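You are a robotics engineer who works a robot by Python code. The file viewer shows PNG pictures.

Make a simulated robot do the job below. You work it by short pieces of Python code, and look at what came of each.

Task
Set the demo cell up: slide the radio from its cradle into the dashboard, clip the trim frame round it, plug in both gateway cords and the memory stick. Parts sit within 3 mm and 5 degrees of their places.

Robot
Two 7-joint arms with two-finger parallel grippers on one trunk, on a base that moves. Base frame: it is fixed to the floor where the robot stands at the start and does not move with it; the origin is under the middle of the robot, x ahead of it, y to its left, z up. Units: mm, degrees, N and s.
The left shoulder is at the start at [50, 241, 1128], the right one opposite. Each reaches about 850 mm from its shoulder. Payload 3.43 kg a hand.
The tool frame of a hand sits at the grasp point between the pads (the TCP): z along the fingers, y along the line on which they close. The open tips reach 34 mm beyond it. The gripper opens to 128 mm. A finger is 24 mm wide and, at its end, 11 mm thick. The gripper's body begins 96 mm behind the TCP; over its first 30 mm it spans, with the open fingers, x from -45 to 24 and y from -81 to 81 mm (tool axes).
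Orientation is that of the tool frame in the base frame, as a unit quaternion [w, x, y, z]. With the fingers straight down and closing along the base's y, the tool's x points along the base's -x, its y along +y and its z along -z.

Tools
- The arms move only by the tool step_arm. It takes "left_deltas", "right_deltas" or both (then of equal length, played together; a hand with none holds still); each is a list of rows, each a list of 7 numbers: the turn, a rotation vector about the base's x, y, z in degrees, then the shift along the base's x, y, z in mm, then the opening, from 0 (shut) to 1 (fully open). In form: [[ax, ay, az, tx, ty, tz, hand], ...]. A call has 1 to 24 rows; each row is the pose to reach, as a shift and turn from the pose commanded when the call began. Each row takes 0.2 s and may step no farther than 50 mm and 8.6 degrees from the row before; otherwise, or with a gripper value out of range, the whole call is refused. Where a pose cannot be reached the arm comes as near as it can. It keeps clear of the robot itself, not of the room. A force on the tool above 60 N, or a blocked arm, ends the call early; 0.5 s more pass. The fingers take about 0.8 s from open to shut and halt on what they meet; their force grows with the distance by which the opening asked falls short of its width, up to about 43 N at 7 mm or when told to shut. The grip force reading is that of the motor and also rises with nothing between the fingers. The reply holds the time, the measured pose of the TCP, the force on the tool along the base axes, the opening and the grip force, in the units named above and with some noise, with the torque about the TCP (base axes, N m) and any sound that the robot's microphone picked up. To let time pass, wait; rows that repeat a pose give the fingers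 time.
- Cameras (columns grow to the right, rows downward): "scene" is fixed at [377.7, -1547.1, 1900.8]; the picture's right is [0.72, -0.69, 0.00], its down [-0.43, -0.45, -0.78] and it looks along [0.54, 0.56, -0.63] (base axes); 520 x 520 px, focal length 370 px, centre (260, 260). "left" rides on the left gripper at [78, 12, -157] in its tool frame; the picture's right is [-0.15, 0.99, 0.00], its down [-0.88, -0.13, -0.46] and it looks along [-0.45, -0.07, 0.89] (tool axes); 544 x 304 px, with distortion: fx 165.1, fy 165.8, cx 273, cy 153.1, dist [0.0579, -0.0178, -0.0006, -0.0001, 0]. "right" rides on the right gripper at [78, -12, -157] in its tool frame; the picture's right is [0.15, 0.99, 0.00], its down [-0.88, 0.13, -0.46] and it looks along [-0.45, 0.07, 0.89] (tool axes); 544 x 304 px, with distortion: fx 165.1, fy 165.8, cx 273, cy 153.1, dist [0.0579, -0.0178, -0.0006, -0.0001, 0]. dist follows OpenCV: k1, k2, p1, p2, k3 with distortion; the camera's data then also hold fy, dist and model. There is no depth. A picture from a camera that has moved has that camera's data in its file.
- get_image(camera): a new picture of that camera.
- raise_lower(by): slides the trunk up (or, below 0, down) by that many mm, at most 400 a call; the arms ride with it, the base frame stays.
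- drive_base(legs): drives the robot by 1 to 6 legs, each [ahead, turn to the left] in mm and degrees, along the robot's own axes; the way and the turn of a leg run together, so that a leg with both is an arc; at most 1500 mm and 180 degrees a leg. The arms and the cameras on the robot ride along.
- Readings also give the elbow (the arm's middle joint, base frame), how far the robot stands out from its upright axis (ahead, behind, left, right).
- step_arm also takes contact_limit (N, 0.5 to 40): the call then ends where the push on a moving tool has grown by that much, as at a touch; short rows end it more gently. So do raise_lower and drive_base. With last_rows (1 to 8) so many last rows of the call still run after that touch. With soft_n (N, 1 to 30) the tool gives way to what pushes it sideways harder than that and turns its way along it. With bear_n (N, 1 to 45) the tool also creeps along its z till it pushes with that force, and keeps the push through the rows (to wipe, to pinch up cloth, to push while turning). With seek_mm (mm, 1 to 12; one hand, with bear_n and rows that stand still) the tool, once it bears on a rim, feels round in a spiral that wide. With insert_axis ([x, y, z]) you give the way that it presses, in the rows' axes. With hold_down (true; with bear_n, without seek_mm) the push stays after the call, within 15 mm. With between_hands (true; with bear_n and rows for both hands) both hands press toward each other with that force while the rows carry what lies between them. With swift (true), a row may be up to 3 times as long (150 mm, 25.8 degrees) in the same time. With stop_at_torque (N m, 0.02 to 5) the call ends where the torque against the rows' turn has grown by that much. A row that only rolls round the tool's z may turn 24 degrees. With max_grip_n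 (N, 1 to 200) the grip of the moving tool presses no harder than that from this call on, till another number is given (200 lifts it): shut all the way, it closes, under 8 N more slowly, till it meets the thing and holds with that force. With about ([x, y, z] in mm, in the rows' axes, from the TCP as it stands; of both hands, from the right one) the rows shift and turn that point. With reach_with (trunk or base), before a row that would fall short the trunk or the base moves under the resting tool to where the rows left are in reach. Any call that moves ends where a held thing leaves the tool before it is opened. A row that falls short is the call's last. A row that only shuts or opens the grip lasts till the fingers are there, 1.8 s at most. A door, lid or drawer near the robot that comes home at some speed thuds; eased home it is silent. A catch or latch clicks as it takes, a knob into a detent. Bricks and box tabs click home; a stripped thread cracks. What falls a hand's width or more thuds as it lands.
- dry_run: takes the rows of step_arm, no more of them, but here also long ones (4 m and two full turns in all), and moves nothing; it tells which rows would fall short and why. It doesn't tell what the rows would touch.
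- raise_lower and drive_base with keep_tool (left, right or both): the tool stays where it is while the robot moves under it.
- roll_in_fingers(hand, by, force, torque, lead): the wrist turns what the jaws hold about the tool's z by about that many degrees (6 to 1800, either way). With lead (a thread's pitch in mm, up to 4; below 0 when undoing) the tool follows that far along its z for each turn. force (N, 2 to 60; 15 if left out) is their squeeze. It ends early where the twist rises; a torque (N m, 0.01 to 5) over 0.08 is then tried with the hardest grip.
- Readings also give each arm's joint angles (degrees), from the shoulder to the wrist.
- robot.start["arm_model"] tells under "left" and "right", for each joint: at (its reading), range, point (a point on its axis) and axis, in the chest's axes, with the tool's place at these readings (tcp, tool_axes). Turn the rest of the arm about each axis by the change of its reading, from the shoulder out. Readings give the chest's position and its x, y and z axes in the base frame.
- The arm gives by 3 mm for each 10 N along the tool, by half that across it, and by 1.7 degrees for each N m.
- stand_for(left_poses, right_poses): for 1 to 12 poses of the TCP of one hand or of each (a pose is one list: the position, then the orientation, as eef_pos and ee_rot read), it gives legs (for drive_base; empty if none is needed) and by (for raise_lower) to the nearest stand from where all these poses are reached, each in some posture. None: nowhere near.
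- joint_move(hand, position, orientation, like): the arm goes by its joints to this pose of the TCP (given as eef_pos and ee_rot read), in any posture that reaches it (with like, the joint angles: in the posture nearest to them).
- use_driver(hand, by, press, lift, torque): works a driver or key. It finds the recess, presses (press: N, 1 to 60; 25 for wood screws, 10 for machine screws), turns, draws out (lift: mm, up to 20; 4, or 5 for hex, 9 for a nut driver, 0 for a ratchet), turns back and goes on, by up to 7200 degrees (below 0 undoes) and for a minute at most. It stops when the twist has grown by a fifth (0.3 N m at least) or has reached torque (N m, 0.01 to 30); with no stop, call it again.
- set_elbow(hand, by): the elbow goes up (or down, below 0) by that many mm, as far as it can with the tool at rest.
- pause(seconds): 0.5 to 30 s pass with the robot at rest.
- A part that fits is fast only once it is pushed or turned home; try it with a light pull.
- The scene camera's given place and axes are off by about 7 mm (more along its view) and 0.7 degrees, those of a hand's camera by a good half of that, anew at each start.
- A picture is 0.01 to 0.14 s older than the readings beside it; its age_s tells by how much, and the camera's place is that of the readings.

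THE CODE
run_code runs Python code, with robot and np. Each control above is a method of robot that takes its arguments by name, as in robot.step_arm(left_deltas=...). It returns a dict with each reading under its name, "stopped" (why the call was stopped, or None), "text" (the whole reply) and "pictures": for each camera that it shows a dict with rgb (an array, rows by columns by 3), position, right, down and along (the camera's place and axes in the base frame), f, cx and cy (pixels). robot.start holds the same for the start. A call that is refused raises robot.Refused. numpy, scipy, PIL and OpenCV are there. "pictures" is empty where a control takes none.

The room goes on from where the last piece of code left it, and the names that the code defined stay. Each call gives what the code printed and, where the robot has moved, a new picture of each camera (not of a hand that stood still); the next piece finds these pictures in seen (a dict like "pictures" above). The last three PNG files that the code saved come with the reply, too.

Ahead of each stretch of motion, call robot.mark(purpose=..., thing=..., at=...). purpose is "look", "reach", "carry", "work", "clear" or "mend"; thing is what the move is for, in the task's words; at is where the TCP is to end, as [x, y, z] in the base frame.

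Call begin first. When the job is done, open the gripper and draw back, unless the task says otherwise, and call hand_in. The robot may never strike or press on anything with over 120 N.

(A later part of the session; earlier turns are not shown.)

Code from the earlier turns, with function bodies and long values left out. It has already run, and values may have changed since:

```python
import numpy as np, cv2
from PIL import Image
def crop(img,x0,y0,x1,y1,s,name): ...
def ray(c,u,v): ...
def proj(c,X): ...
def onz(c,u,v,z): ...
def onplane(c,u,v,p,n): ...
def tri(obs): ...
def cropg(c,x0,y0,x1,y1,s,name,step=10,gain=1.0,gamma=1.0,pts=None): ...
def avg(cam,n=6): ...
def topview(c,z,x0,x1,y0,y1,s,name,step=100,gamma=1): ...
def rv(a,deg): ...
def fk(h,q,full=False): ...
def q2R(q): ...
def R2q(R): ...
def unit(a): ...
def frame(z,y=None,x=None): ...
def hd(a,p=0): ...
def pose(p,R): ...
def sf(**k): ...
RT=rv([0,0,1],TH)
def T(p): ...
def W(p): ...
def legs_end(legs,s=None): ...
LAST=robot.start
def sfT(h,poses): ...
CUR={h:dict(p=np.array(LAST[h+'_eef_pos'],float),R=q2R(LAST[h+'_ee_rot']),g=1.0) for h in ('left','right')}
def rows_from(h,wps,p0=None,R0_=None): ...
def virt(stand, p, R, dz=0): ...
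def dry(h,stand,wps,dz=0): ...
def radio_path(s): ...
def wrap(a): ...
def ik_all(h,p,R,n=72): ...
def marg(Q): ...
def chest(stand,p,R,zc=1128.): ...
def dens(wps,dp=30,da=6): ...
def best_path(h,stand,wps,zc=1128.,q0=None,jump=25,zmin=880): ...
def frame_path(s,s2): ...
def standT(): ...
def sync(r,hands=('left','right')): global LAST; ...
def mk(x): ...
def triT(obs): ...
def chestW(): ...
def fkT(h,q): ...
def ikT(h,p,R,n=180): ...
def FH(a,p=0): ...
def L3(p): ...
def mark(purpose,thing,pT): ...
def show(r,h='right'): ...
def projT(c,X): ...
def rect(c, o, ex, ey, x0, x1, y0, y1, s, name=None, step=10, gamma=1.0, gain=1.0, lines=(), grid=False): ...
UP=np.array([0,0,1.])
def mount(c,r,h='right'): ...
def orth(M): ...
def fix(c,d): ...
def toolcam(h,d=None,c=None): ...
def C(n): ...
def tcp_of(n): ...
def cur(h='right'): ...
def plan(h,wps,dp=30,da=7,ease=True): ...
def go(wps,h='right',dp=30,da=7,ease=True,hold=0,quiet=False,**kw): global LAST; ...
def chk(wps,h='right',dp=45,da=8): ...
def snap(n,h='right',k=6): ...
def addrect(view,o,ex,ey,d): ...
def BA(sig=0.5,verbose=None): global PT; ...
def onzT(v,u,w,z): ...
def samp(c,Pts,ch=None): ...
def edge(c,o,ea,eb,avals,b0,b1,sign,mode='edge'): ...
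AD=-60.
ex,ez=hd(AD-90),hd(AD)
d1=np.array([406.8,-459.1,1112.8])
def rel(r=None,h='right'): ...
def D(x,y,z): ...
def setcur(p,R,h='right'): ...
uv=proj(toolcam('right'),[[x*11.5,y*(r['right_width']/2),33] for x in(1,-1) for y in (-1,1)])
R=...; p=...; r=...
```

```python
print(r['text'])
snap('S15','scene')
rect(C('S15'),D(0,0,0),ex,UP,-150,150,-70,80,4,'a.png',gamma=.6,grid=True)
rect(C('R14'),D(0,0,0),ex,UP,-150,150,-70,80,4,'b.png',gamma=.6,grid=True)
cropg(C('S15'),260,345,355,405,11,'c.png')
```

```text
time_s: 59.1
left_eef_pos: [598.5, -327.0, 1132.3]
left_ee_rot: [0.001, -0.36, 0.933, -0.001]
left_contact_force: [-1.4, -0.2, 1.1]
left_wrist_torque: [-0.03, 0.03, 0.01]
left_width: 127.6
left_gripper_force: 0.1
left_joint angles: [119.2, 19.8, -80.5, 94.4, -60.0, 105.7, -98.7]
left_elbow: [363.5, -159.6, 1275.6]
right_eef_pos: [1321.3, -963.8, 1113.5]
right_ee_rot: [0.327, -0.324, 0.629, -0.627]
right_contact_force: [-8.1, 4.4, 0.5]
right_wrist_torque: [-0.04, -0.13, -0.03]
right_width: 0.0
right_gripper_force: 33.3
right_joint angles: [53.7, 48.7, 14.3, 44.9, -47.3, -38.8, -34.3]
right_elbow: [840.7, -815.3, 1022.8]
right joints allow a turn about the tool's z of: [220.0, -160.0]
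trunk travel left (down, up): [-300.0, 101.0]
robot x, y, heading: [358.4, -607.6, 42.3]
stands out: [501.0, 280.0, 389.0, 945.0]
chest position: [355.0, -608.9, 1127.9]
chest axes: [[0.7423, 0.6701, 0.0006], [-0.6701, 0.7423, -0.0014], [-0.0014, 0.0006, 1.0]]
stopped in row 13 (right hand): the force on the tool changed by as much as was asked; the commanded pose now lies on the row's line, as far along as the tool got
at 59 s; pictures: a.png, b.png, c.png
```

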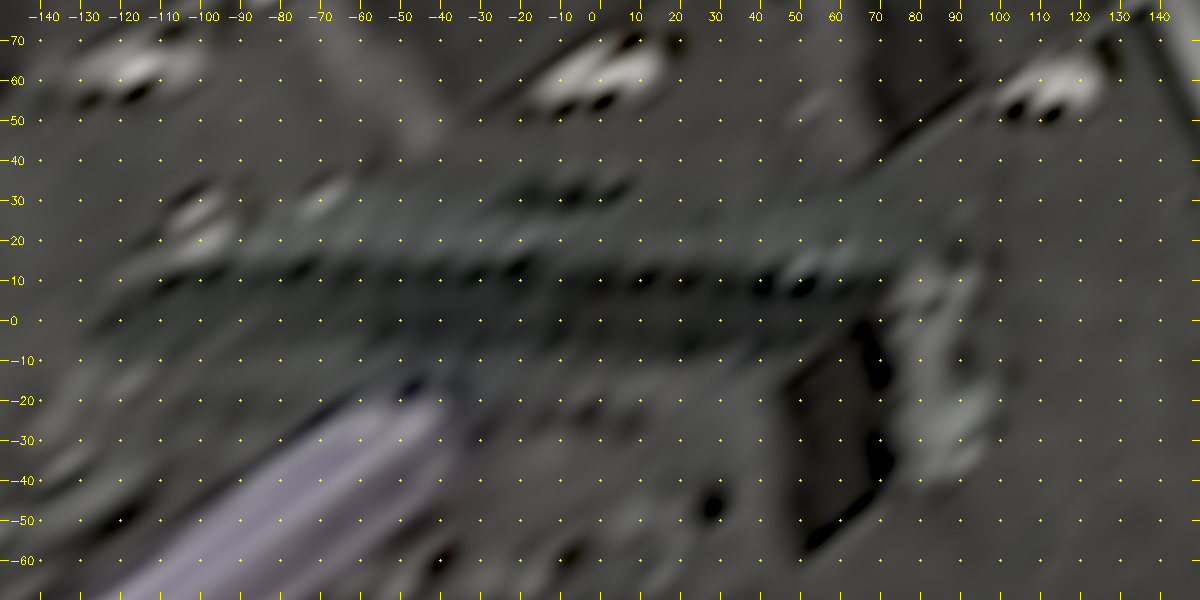

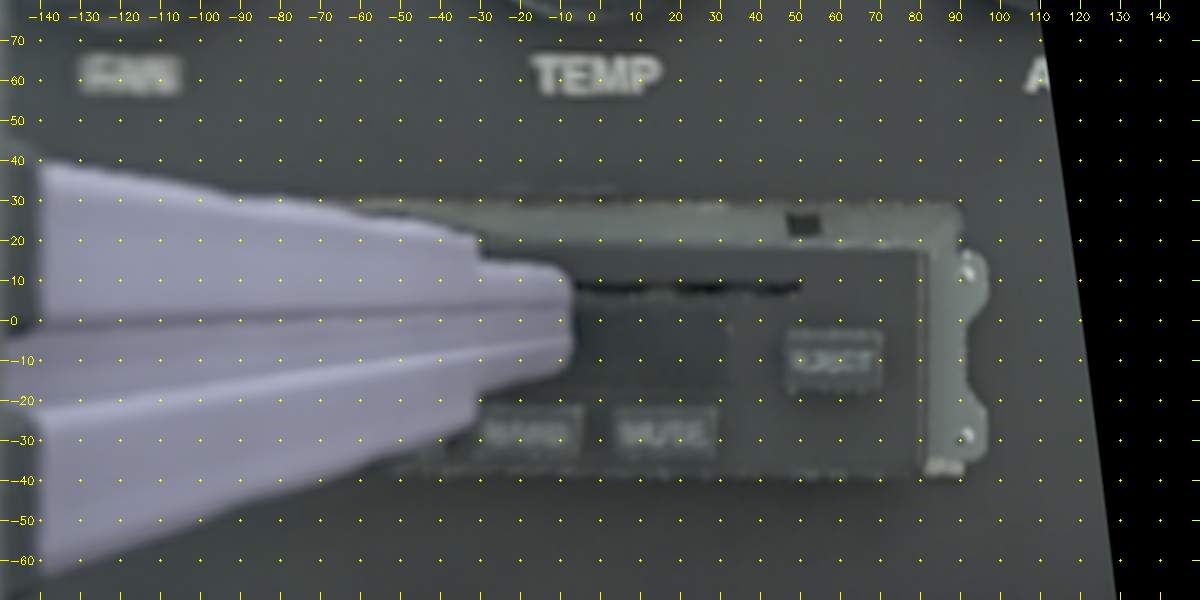

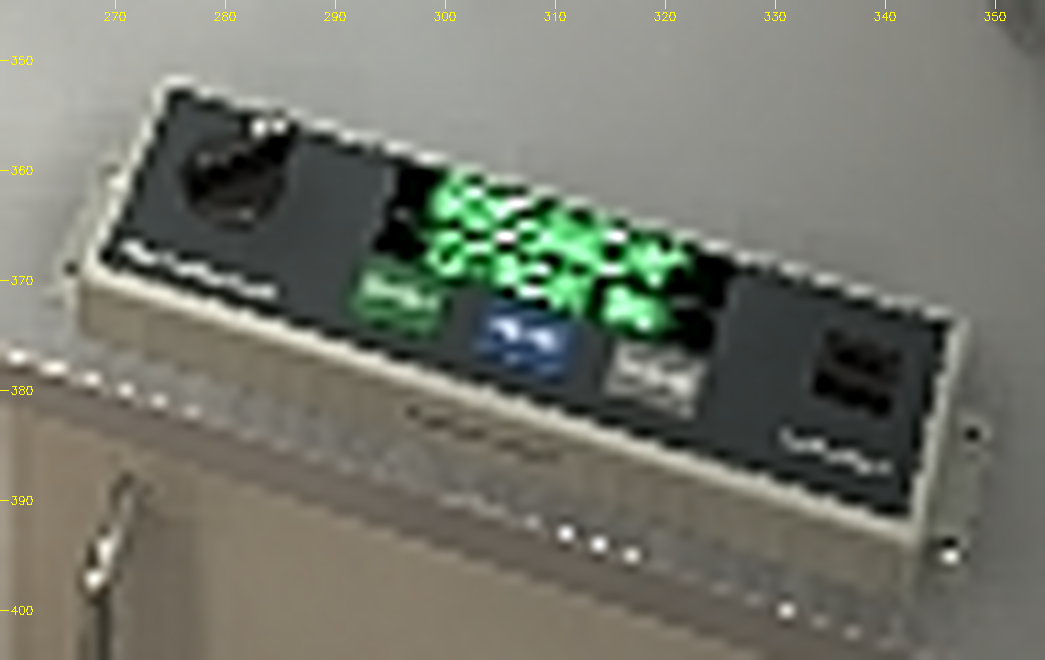

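```python
LOG=[]
def extras(r):
    std={'stopped','text','time_s','trunk travel left (down, up)','robot x, y, heading','stands out','chest position','chest axes','pictures'}
    for k in r:
        if k not in std and not k.startswith(('left_','right_','right joints allow','left joints allow','stopped in')): print('  **',k,r[k])
def show(r,h='right'):
    R=RT.T@q2R(r[h+'_ee_rot'])
    print('t',r['time_s'],'| T pos',T(r[h+'_eef_pos']),'z',np.round(R[:,2],3).tolist(),'y',np.round(R[:,1],3).tolist(),'\n  F(T)',np.array(r.get(h+'_mean force',r[h+'_contact_force']))@RT,'M(T)',np.round(np.array(r[h+'_wrist_torque'])@RT,2).tolist(),'w',r[h+'_width'],'gf',r[h+'_gripper_force'],'q',r[h+'_joint angles'],'elbow',T(r[h+'_elbow']),'chest z',r['chest position'][2])
def go(wps,h='right',dp=30,da=7,ease=True,hold=0,quiet=False,**kw):
    global LAST
    pl=plan(h,wps,dp,da,ease);pl+=[pl[-1]]*hold
    nch=int(np.ceil(len(pl)/24));sz=int(np.ceil(len(pl)/nch))
    for i in range(0,len(pl),sz):
        ch=pl[i:i+sz];r=robot.step_arm(**{h+'_deltas':rows_from(h,ch)},**kw);LAST=r;LOG.append(r);extras(r)
        CUR[h]['g']=float(ch[-1][2]);pm=np.array(r[h+'_eef_pos'])
        if r['stopped']:
            print('  STOP',r['stopped'])
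            if "row's line" in r['stopped']:
                K=[(CUR[h]['p'],CUR[h]['R'])]+[c[:2] for c in ch];best=None
                for a,b in zip(K[:-1],K[1:]):
                    d=b[0]-a[0];t=np.clip((pm-a[0])@d/max(d@d,1e-9),0,1);q=a[0]+t*d;e=np.linalg.norm(q-pm)
                    if best is None or e<best[0]: best=(e,q,b[1] if t>.5 else a[1])
                CUR[h].update(p=best[1],R=best[2])
            else: sync(r,(h,))
            break
        if any(k in kw for k in ('soft_n','bear_n')) or np.linalg.norm(pm-ch[-1][0])>20: sync(r,(h,))
        else: CUR[h].update(p=ch[-1][0],R=ch[-1][1])
    if not quiet: show(r,h)
    return r
AD=-60.4;ex,ez=hd(AD-90),hd(AD)
setcur(D(-8.5,1.5,-48),cur()[1])
mark('work','radio',D(-9,-9,-39))
r=go([(D(-8.5,1.5,-64),None,0)],dp=12,quiet=True);rel()
r=go([(D(-8.5,-8,-64),None,76)],dp=3,ease=False,hold=1,quiet=True);rel();print(r['right_width'])
if r['right_width']>70:
    r=go([(D(-8.5,-8,-40),None,76)],dp=10,quiet=True);rel()
    r=go([(D(-8.5,-8,-40),None,0)],hold=1,quiet=True);rel();print(r['right_width'])
    r=go([(D(-8.5,-8,-45),None,0)],dp=1,ease=False,contact_limit=8,hold=2,quiet=True);rel();print(r['right_width'])
```

```text
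rel(x,up,in) [-10.2  -3.2 -63.2] yaw,pitch,roll [-0.15, -0.36, -0.19] F [ 0.8 -0.2 -0.5] M [-0.01, 0.02, 0.01]
  rel(x,up,in) [ -7.9 -11.  -64.2] yaw,pitch,roll [-0.15, -0.36, -0.19] F [ 0.3 -0.4  0.3] M [0.02, 0.0, -0.01]
76.3
  rel(x,up,in) [ -8.5 -11.  -40.2] yaw,pitch,roll [-0.11, -0.51, -0.08] F [-0.5 -0.8  0.4] M [-0.01, -0.01, 0.02]
  rel(x,up,in) [ -8.1  -7.7 -42.1] yaw,pitch,roll [-0.11, -0.29, -0.15] F [-0.8  3.   1.3] M [0.97, -0.25, 0.26]
54.6
  STOP stopped in row 6 (right hand): the force on the tool changed by as much as was asked; the commanded pose now lies on the row's line, as far along as the tool got
  rel(x,up,in) [ -9.1  -6.8 -43.5] yaw,pitch,roll [-0.11, -0.29, -0.15] F [ 0.9  2.8 -1.1] M [-0.58, -0.2, -0.09]
54.7
at 65 s; pictures: scene, right
```

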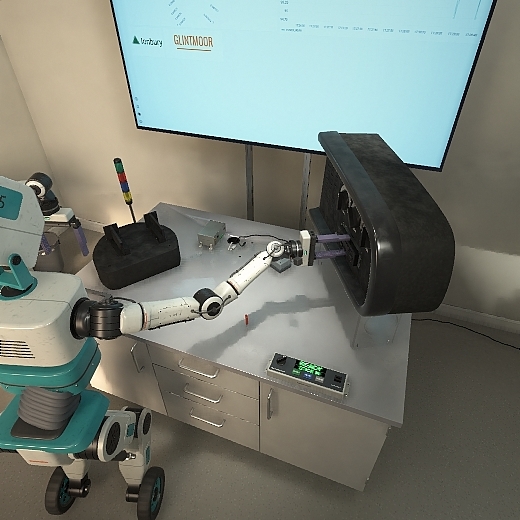

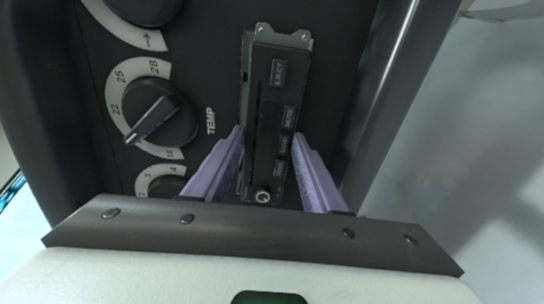

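```python
snap('R16');snap('S16','scene')
for x in LOG[-2:]: print(x['right_contact_force'],x.get('right_mean force'),x['right_wrist_torque'])
a=rect(C('S15'),D(0,0,0),ex,UP,-150,150,-70,80,3.5,gamma=.6,grid=True);b=rect(C('S16'),D(0,0,0),ex,UP,-150,150,-70,80,3.5,gamma=.6,grid=True)
Image.fromarray(np.vstack([a,b])).save('a.png')
a=rect(C('R13'),D(0,0,-16),ex,UP,-130,130,-50,70,4.5,gamma=.6,grid=True);b=rect(C('R16'),D(0,0,-16),ex,UP,-130,130,-50,70,4.5,gamma=.6,grid=True)
Image.fromarray(np.vstack([a,b])).save('b.png')
```

```text
R16 cam-implied TCP [ 393.7 -417.4 1105.4] off [ 0.4 -0.7 -0.6] rot [-0.08, 0.04, 0.04]
[3.1, -1.5, 2.9] [1.49, -0.12, 3.01] [-0.34, -0.94, -0.25]
[-1.4, -0.1, 2.8] None [0.26, 0.53, -0.2]
at 65 s; pictures: a.png, b.png
```

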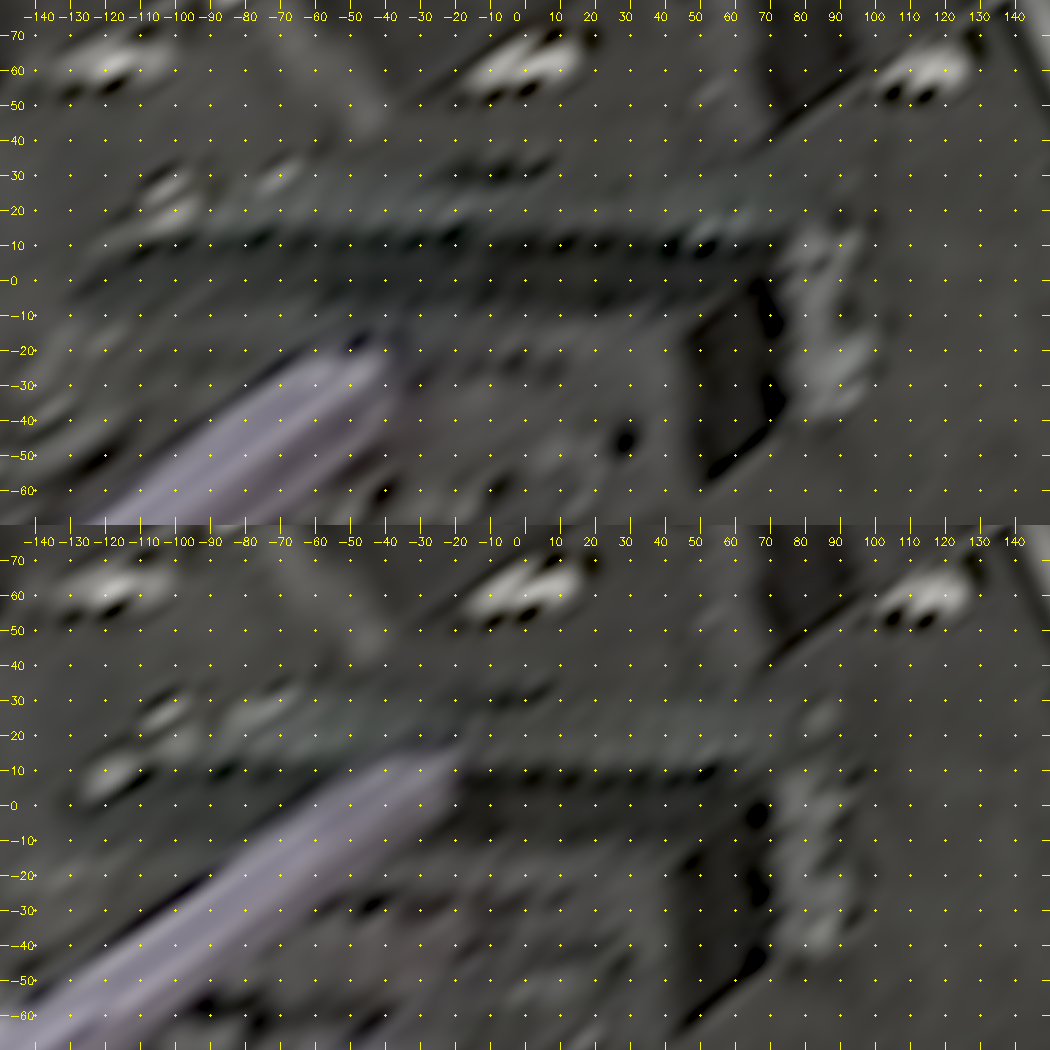

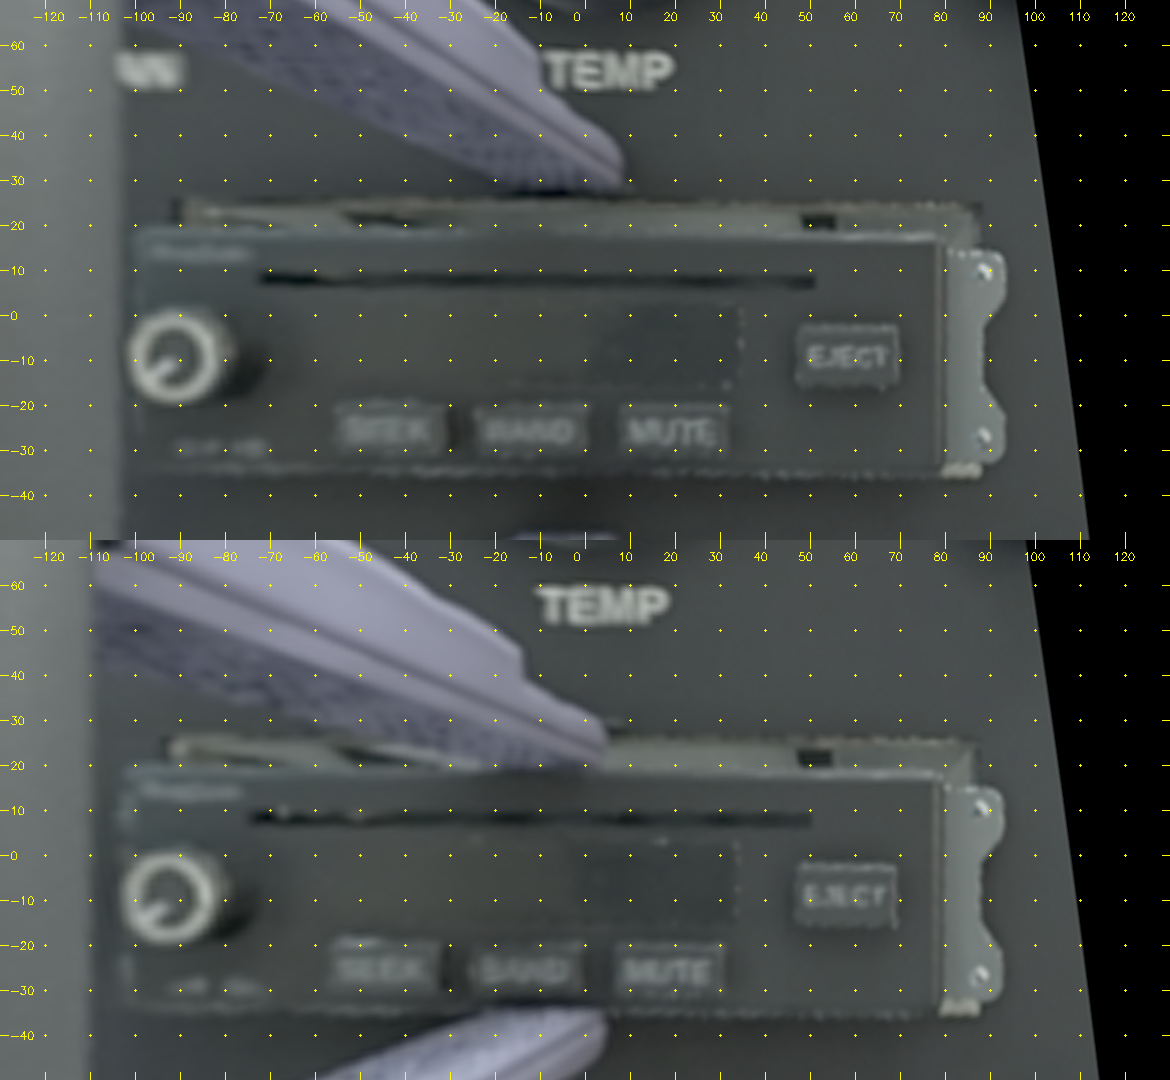

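```python
print((cur()[0]-d1)@np.stack([ex,UP,ez],1))
mark('work','radio',D(-8.5,-8,-40))
r=go([(D(-8,-8,-30),None,0)],dp=2,ease=False,contact_limit=20,quiet=True);rel()
p=cur()[0]
r=go([(p,None,84)],hold=1,quiet=True);rel();print(r['right_width'])
snap('S17','scene')
a=rect(C('S15'),D(0,0,0),ex,UP,-150,150,-70,80,3.5,gamma=.6,grid=True);b=rect(C('S17'),D(0,0,0),ex,UP,-150,150,-70,80,3.5,gamma=.6,grid=True)
Image.fromarray(np.vstack([a,b])).save('a.png')
fc=np.mean([PT[k] for k in ('f1','f2','f3','f4')],0);print(fc)
ims=[rect(C(v),fc,hd(2.5-90),hd(2.5),-150,150,-70,110,2.2,grid=True,step=20) for v in ('S0','R0','R1','L1')]
Image.fromarray(np.vstack([np.hstack(ims[:2]),np.hstack(ims[2:])])).save('b.png')
```

```text
[ -8.5  -8.  -43.5]
  STOP stopped in row 5 (right hand): the force on the tool changed by as much as was asked; the commanded pose now lies on the row's line, as far along as the tool got
  rel(x,up,in) [ -9.1  -6.8 -40.4] yaw,pitch,roll [-0.18, -0.18, -0.0] F [ 0.6  1.6 -4. ] M [-0.16, 0.45, -0.15]
  rel(x,up,in) [ -9.4  -8.7 -38.3] yaw,pitch,roll [-0.18, -0.32, -0.08] F [-0.2  1.  -0.4] M [-0.01, 0.0, -0.01]
83.9
[ 95.3 599.3 766.9]
at 68 s; pictures: scene, right, a.png, b.png
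```

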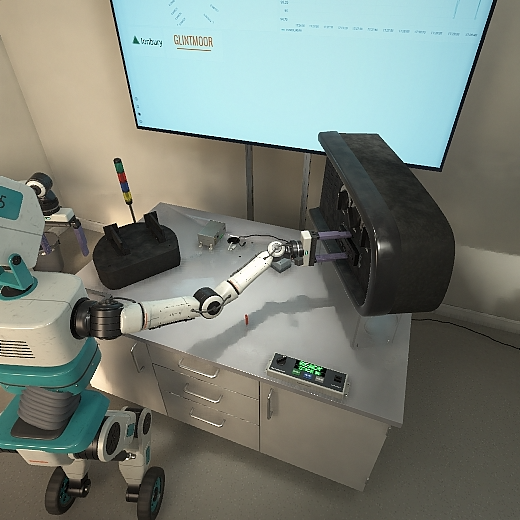

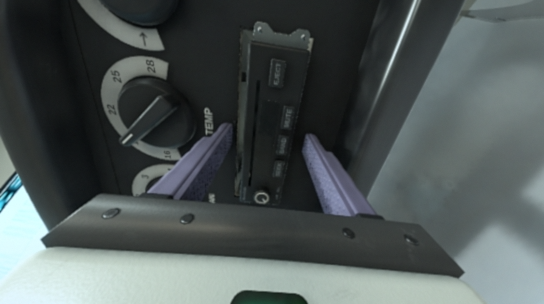

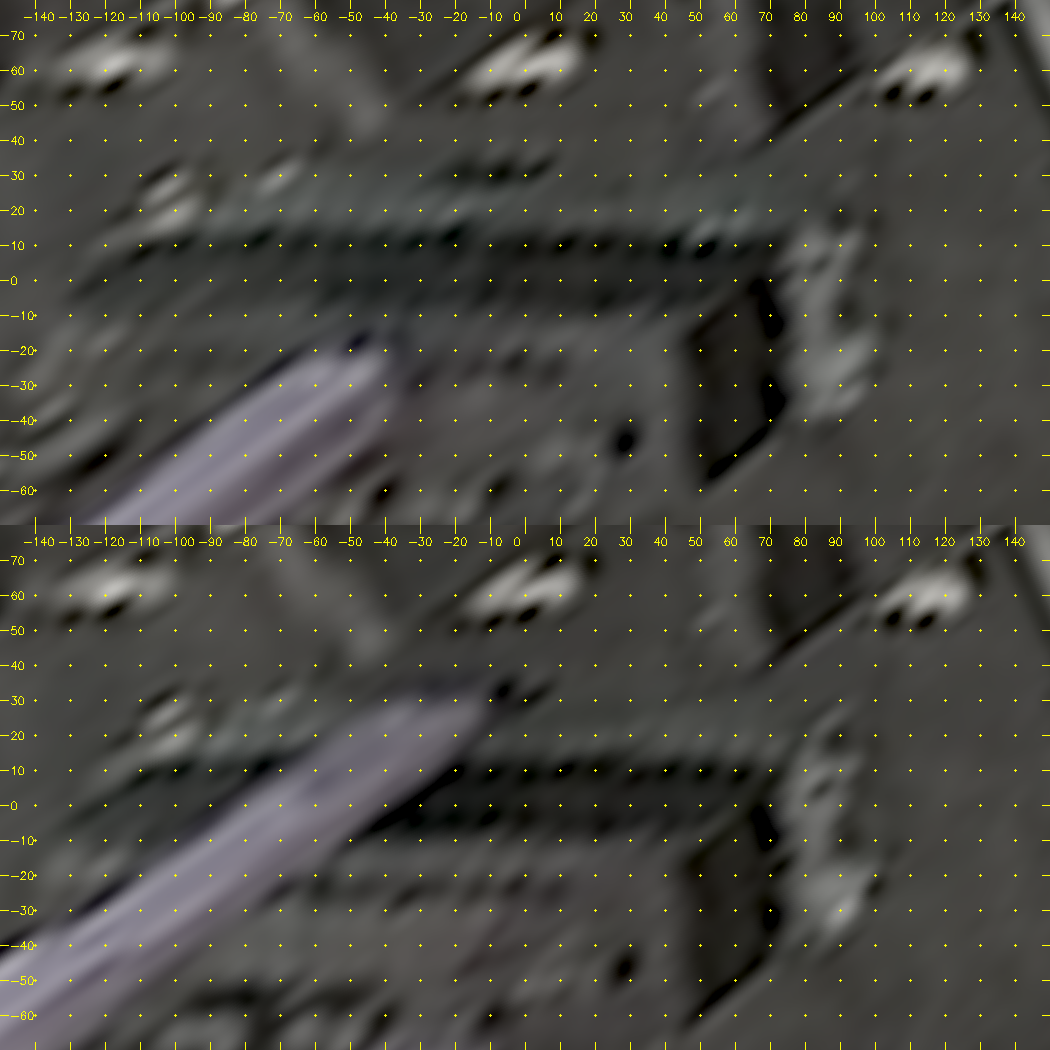

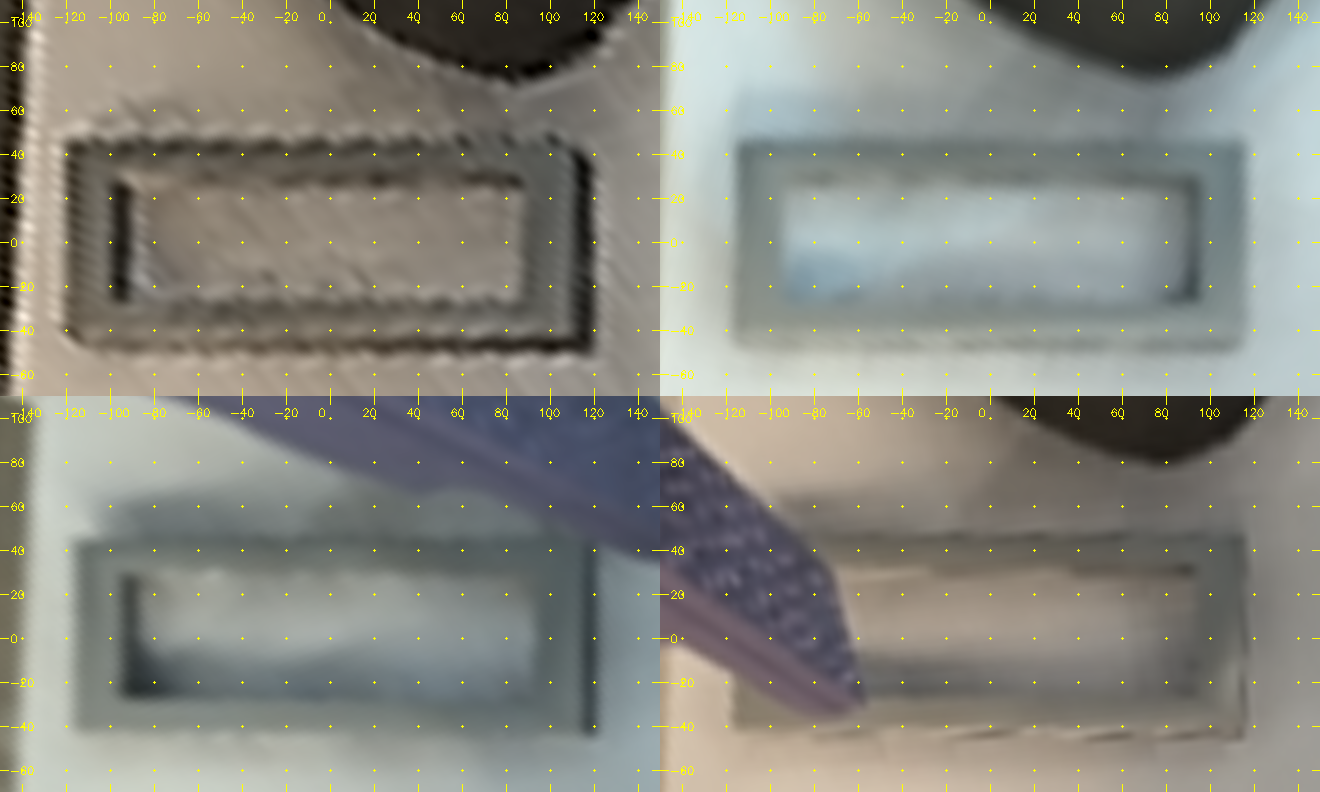

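```python
mark('clear','radio',D(-9,-8,-150))
r=go([(D(-9,-8,-150),None,84)],dp=28)
snap('R18')
rect(C('R18'),D(0,0,0),ex,UP,-150,150,-100,80,4,'a.png',gamma=.55,grid=True)
rect(C('R18'),D(0,0,-16),ex,UP,-130,130,-70,70,5,'b.png',gamma=.55,grid=True)
Rf=frame([0,0,-1],y=-hd(2.5))
wp=[([430,-220,1060],FH(-35,-10),95),([520,-60,980],FH(-8,-22),105),([555,85,915],FH(10,-30),110),([400,250,980],FH(10,-55)),([220,430,960],FH(5,-80)),([95,590,880],Rf),([95,599,790],Rf)]
chk(wp)
RS=rv([0,0,1],standT()[2]);pl,Rl=cur('left');park=np.array([*standT()[:2],0])+RS@[270,300,1170];print(pl,park)
chk([(park,None)],'left')
Q,E=ikT('left',park,Rl);i=np.abs(Q-LAST['left_joint angles']).sum(1).argmin();print(Q[i],E[i])
```

```text
t 69.7 | T pos [ 340.4 -326.6 1104.1] z [0.494, -0.87, -0.004] y [-0.002, 0.004, -1.0] 
  F(T) [ 1.2  0.3 -0.1] M(T) [-0.0, 0.02, 0.01] w 83.9 gf 0.1 q [32.0, 41.7, 22.6, 79.8, -38.7, -56.8, -44.3] elbow [-19.7 -56.8 945.7] chest z 1128.9
R18 cam-implied TCP [ 341.6 -325.8 1105. ] off [1.2 0.9 0.9] rot [0.0, 0.02, 0.04]
right hand would fall short: row 23, 24 (row 23: the arm would meet the robot's body; short by 13.0 mm and 0.0 degrees; no clear posture reaches the last pose from here; it does with the base 100.0 mm ahead and 0.0 to the left; it does with the tool turned by [13.0, 7.0, 0.0] degrees about the base axes; with reach_with the robot looks for a place from which the rows are in reach)
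[  13.3  476.7 1131.8] [-152.1  691.7 1170. ]
every row is in reach
[ 161.8   63.9 -114.7  115.2  -44.3  113.8 -125.4] [105.7 511.5 142.5]
at 70 s; pictures: scene, right, a.png, b.png
```

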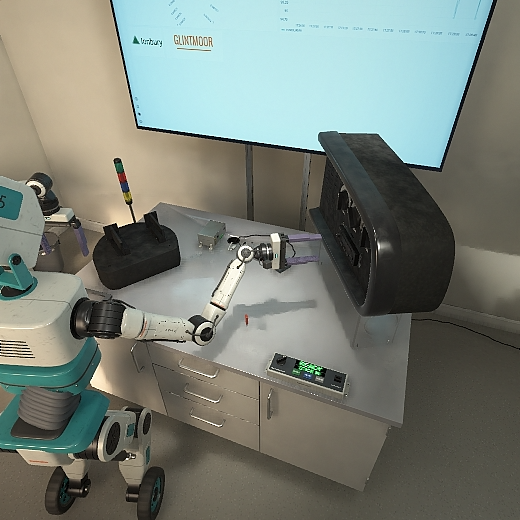

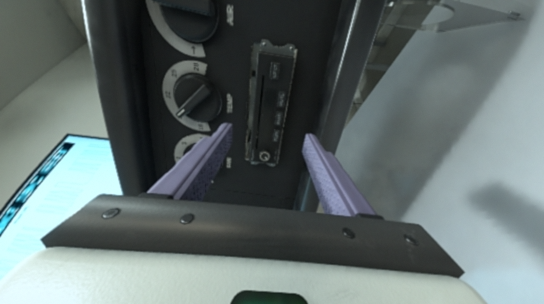

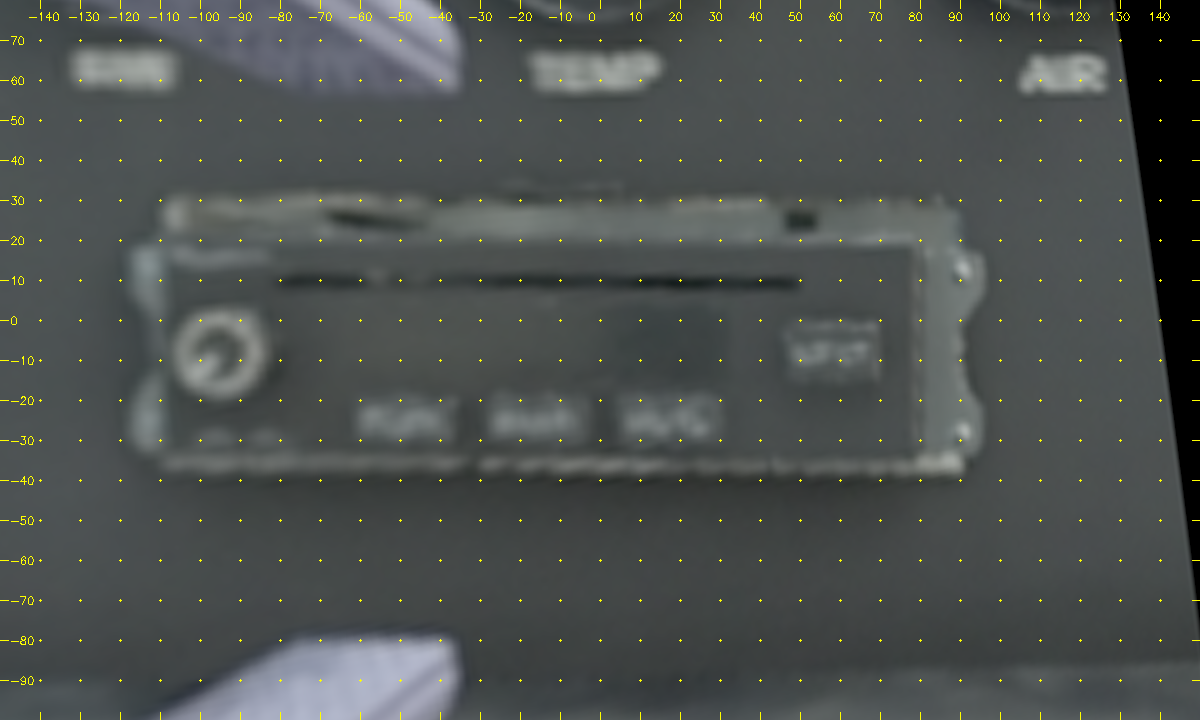

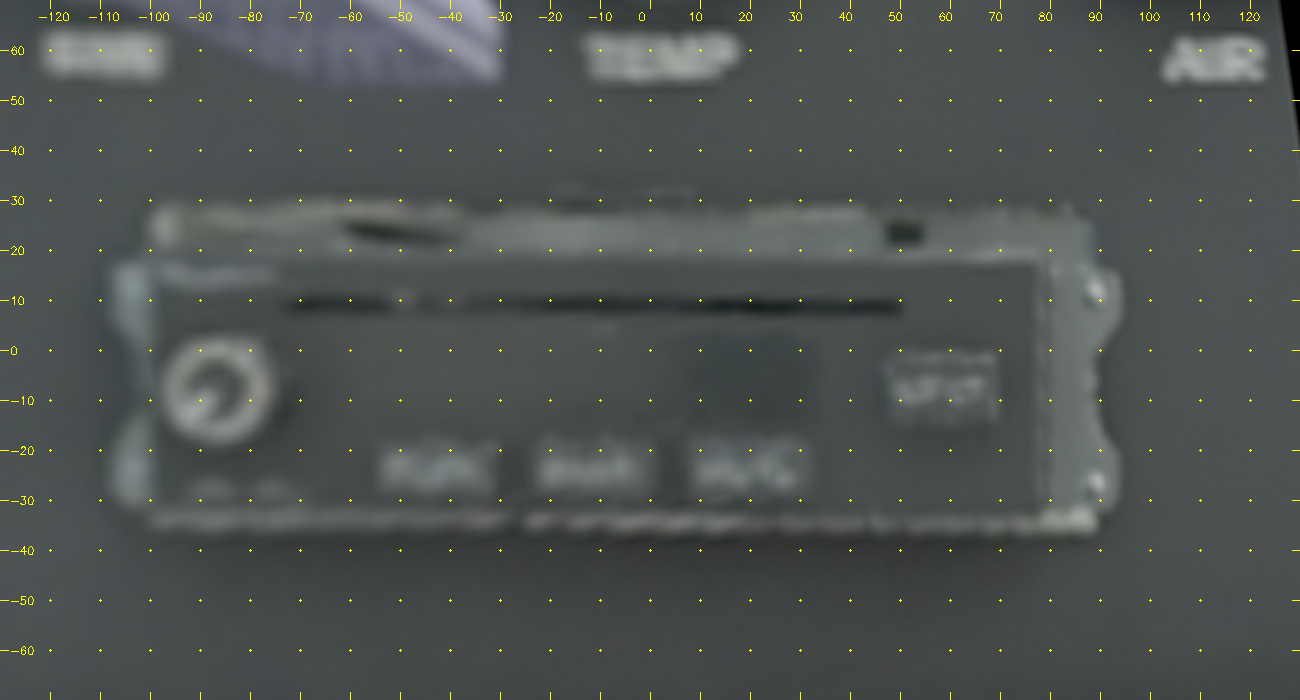

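```python
def tt(*obs): return triT([(C(v),a,b) for v,a,b in obs])
print('light top',tt(('S0',116.8,159.5),('R2',201,63.5),('R3',185,61),('R4',174,60.5)))
print('tv BL',tt(('S0',136,128),('R2',229,8),('R6',86,131.5),('R18',66,134.5)))
z=tt(('S0',136,128),('R2',229,8))[0];print(z,onzT('S0',441,171,z[2]),onzT('S0',249,144,z[2]),onzT('S0',307,153,z[2]))
rect(C('R2'),[0,1600,0],[1,0,0],UP,-300,1400,500,1500,.6,'a.png',step=100)
rect(C('L1'),[0,1550,0],[1,0,0],UP,-1000,700,0,1100,.6,'b.png',step=100)
rect(C('R1'),[0,1550,0],[1,0,0],UP,-1000,700,0,1100,.6,'c.png',step=100)
print(onzT('R0',402,120,0),onzT('L0',382,88,0),onzT('L1',381,168,0),onzT('S0',13,195,900),onzT('S0',44,298,0))
```

```text
light top (array([ 604.7,  692.6, 1172.5]), [2.5, 1.4, 2.3, 2.4])
tv BL (array([ 145.6,  -36.2, 1141.1]), [446.8, 250.0, 141.8, 190.5])
[1001.4  869.  1167.6] [1023.3 -746.9 1167.6] [1009.9  181.7 1167.6] [1004.4 -129.1 1167.6]
[ 461.9 1534.     0. ] [ 450.5 1524.9    0. ] [ 592.9 1537.1    0. ] [ 498.7 1385.4  900. ] [ 520.5 1614.2    0. ]
at 70 s; pictures: a.png, b.png, c.png
```

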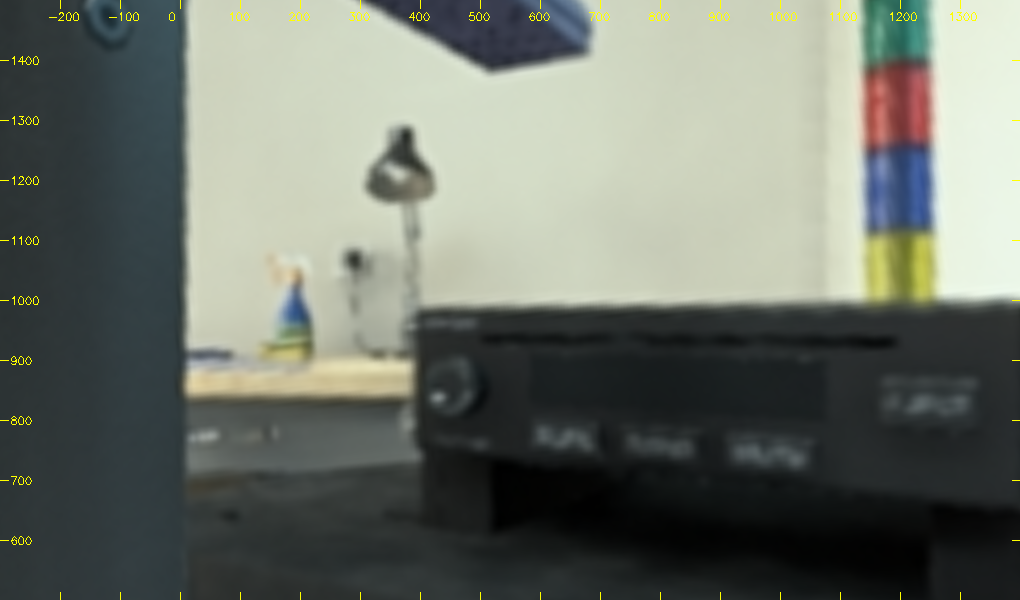

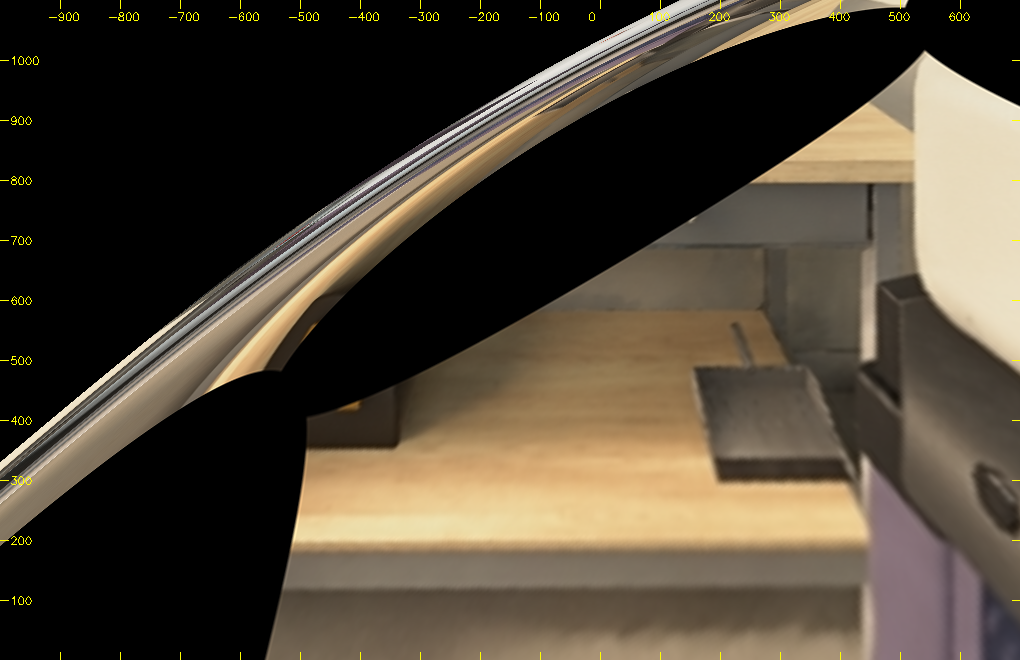

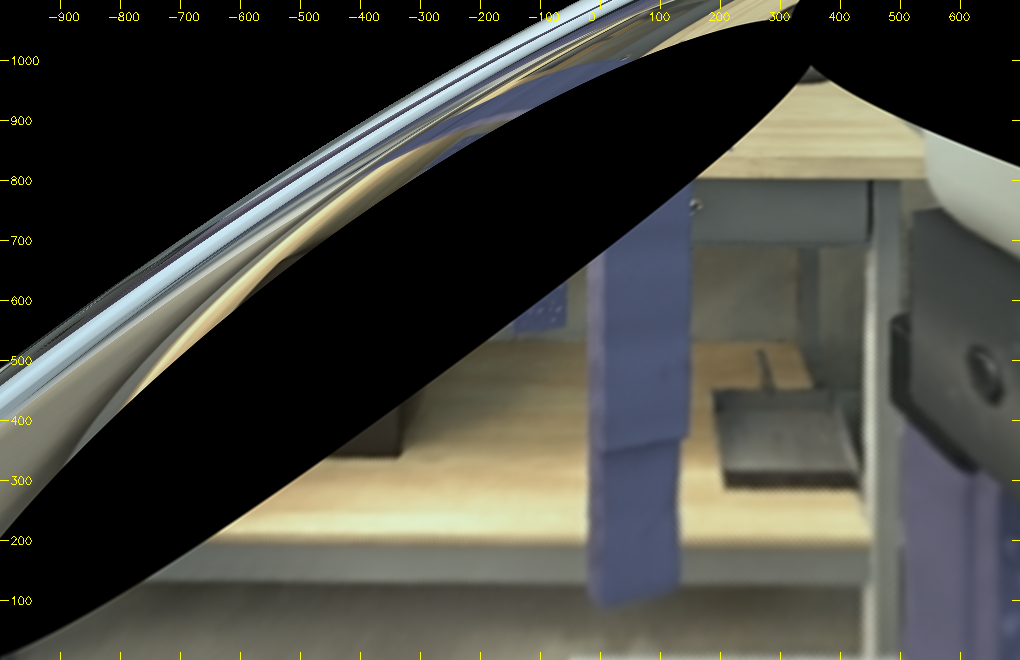

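```python
for leg in ([30,10],[35,14],[35,18]):
    st=legs_end([leg],standT());print(np.round(st))
    print(dry('right',st,[(w[0],w[1]) for w in wp[1:]])['text'][:200])
    print(dry('right',st,[(D(-10,-8,-170),FH(AD)),(D(-10,-8,-30),FH(AD)),(D(90,-8,-40),FH(AD))])['text'][:200])
```

```text
[-297.  338.   27.]
every row is in reach
every row is in reach
[-292.  341.   31.]
every row is in reach
every row is in reach
[-293.  342.   35.]
every row is in reach
every row is in reach
at 70 s; pictures: scene
```

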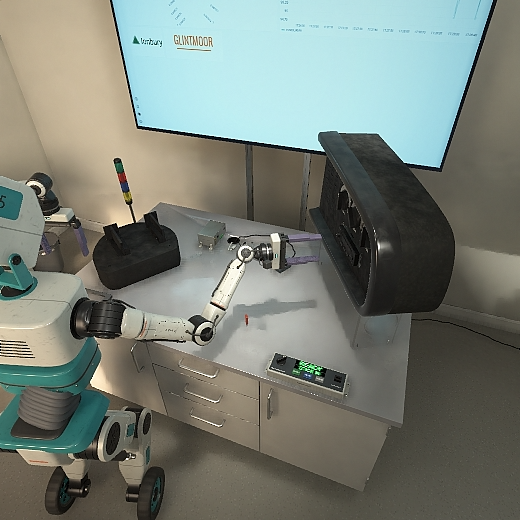

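```python
def go2(wr,wl,dp=30,da=7,**kw):
    global LAST
    pr=plan('right',wr,dp,da);n=len(pr);d=dp;a=da
    pl=plan('left',wl,d,a)
    while len(plan('left',wl,d*.95,a*.95))<=n and d>2: d*=.95;a*=.95;pl=plan('left',wl,d,a)
    n=max(n,len(pl));pl+=[pl[-1]]*(n-len(pl));pr+=[pr[-1]]*(n-len(pr))
    nch=int(np.ceil(n/24));sz=int(np.ceil(n/nch))
    for i in range(0,n,sz):
        r=robot.step_arm(right_deltas=rows_from('right',pr[i:i+sz]),left_deltas=rows_from('left',pl[i:i+sz]),**kw);LAST=r;LOG.append(r);extras(r)
        if r['stopped']: print('STOP',r['stopped']);sync(r);break
        for h,q in (('right',pr),('left',pl)):
            e=q[i:i+sz][-1];CUR[h].update(p=e[0],R=e[1],g=float(e[2]))
    show(r);show(r,'left');return r
def drive(legs,**kw):
    r=robot.drive_base(legs=[[float(a),float(b)] for a,b in legs],**kw);sync(r);LOG.append(r);extras(r);print('stop',r['stopped'],'stand',np.round(standT(),1),r['stands out']);return r
mark('reach','trim frame',[95,599,790])
r=drive([[33,13]]);show(r)
RS=rv([0,0,1],standT()[2]);park=np.array([*standT()[:2],0])+RS@[310,240,1135]
wp=[([545,-40,1000],FH(-18,-16),100),([565,85,920],FH(10,-30),110)]
chk(wp);chk([(park,None)],'left')
```

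```text
stop None stand [-296.7  337.2   29.8] [478.0, 280.0, 388.0, 852.0]
t 71.3 | T pos [ 503.3 -144.8 1104.3] z [0.676, -0.736, -0.005] y [-0.002, 0.005, -1.0] 
  F(T) [ 0.4 -0.2  0.2] M(T) [-0.03, -0.01, 0.0] w 83.9 gf 0.1 q [32.1, 41.7, 22.5, 79.6, -38.9, -56.8, -44.2] elbow [ 86.9  35.8 945. ] chest z 1128.7
every row is in reach
every row is in reach
at 71 s; pictures: scene, right, left
```

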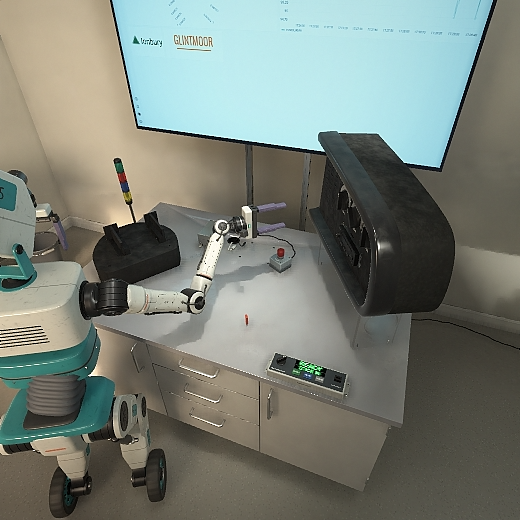

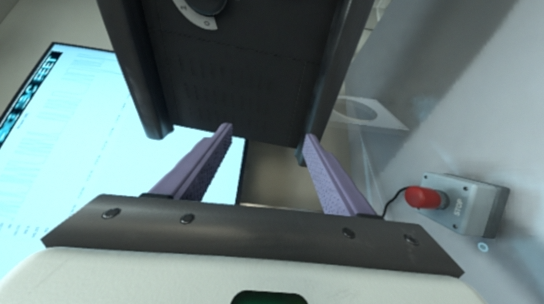

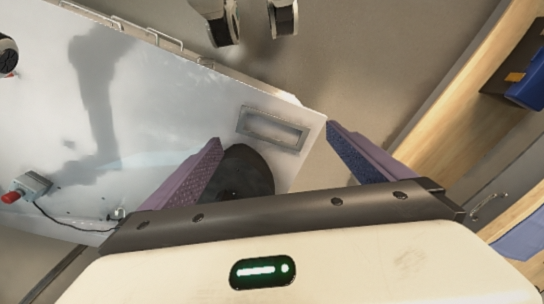

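```python
snap('L2','left')
wp=[([565,-30,1010],FH(-16,-15),100),([615,105,922],FH(15,-30),110)]
chk(wp)
r=go2(wp,[(park,None)],dp=35,da=7)
snap('R19',k=8);snap('S19','scene')
rect(C('R19'),[690,225,800],[1,0,0],UP,-130,130,-90,60,4.5,'a.png',grid=True)
rect(C('R19'),[690,150,760],[0,-1,0],[1,0,0],-110,110,-110,110,4.5,'b.png',grid=True)
```

```text
L2 cam-implied TCP [   1.3  564.2 1131. ] off [ 0.5  0.7 -0.5] rot [0.01, -0.12, 0.13]
every row is in reach
t 74.4 | T pos [615.3 104.7 923.1] z [0.838, 0.223, -0.498] y [-0.481, -0.129, -0.867] 
  F(T) [-0.4  0.4  0.1] M(T) [0.02, 0.0, 0.0] w 109.7 gf 0.1 q [44.9, 46.0, -3.0, 51.2, 47.8, -43.9, -105.5] elbow [121.3  40.2 989.2] chest z 1127.4
t 74.4 | T pos [-146.1  699.8 1134.5] z [0.0, 0.0, -1.0] y [-0.498, 0.867, 0.0] 
  F(T) [-0.1 -0.2  0.3] M(T) [0.0, 0.01, 0.01] w 127.6 gf 0.1 q [129.8, 56.3, -86.0, 116.3, -51.7, 111.5, -111.5] elbow [-370.   858.7 1250. ] chest z 1127.4
R19 cam-implied TCP [613.1 105.2 921.7] off [-2.2  0.5 -1.4] rot [0.16, 0.04, -0.02]
at 74 s; pictures: scene, right, left, a.png, b.png
```

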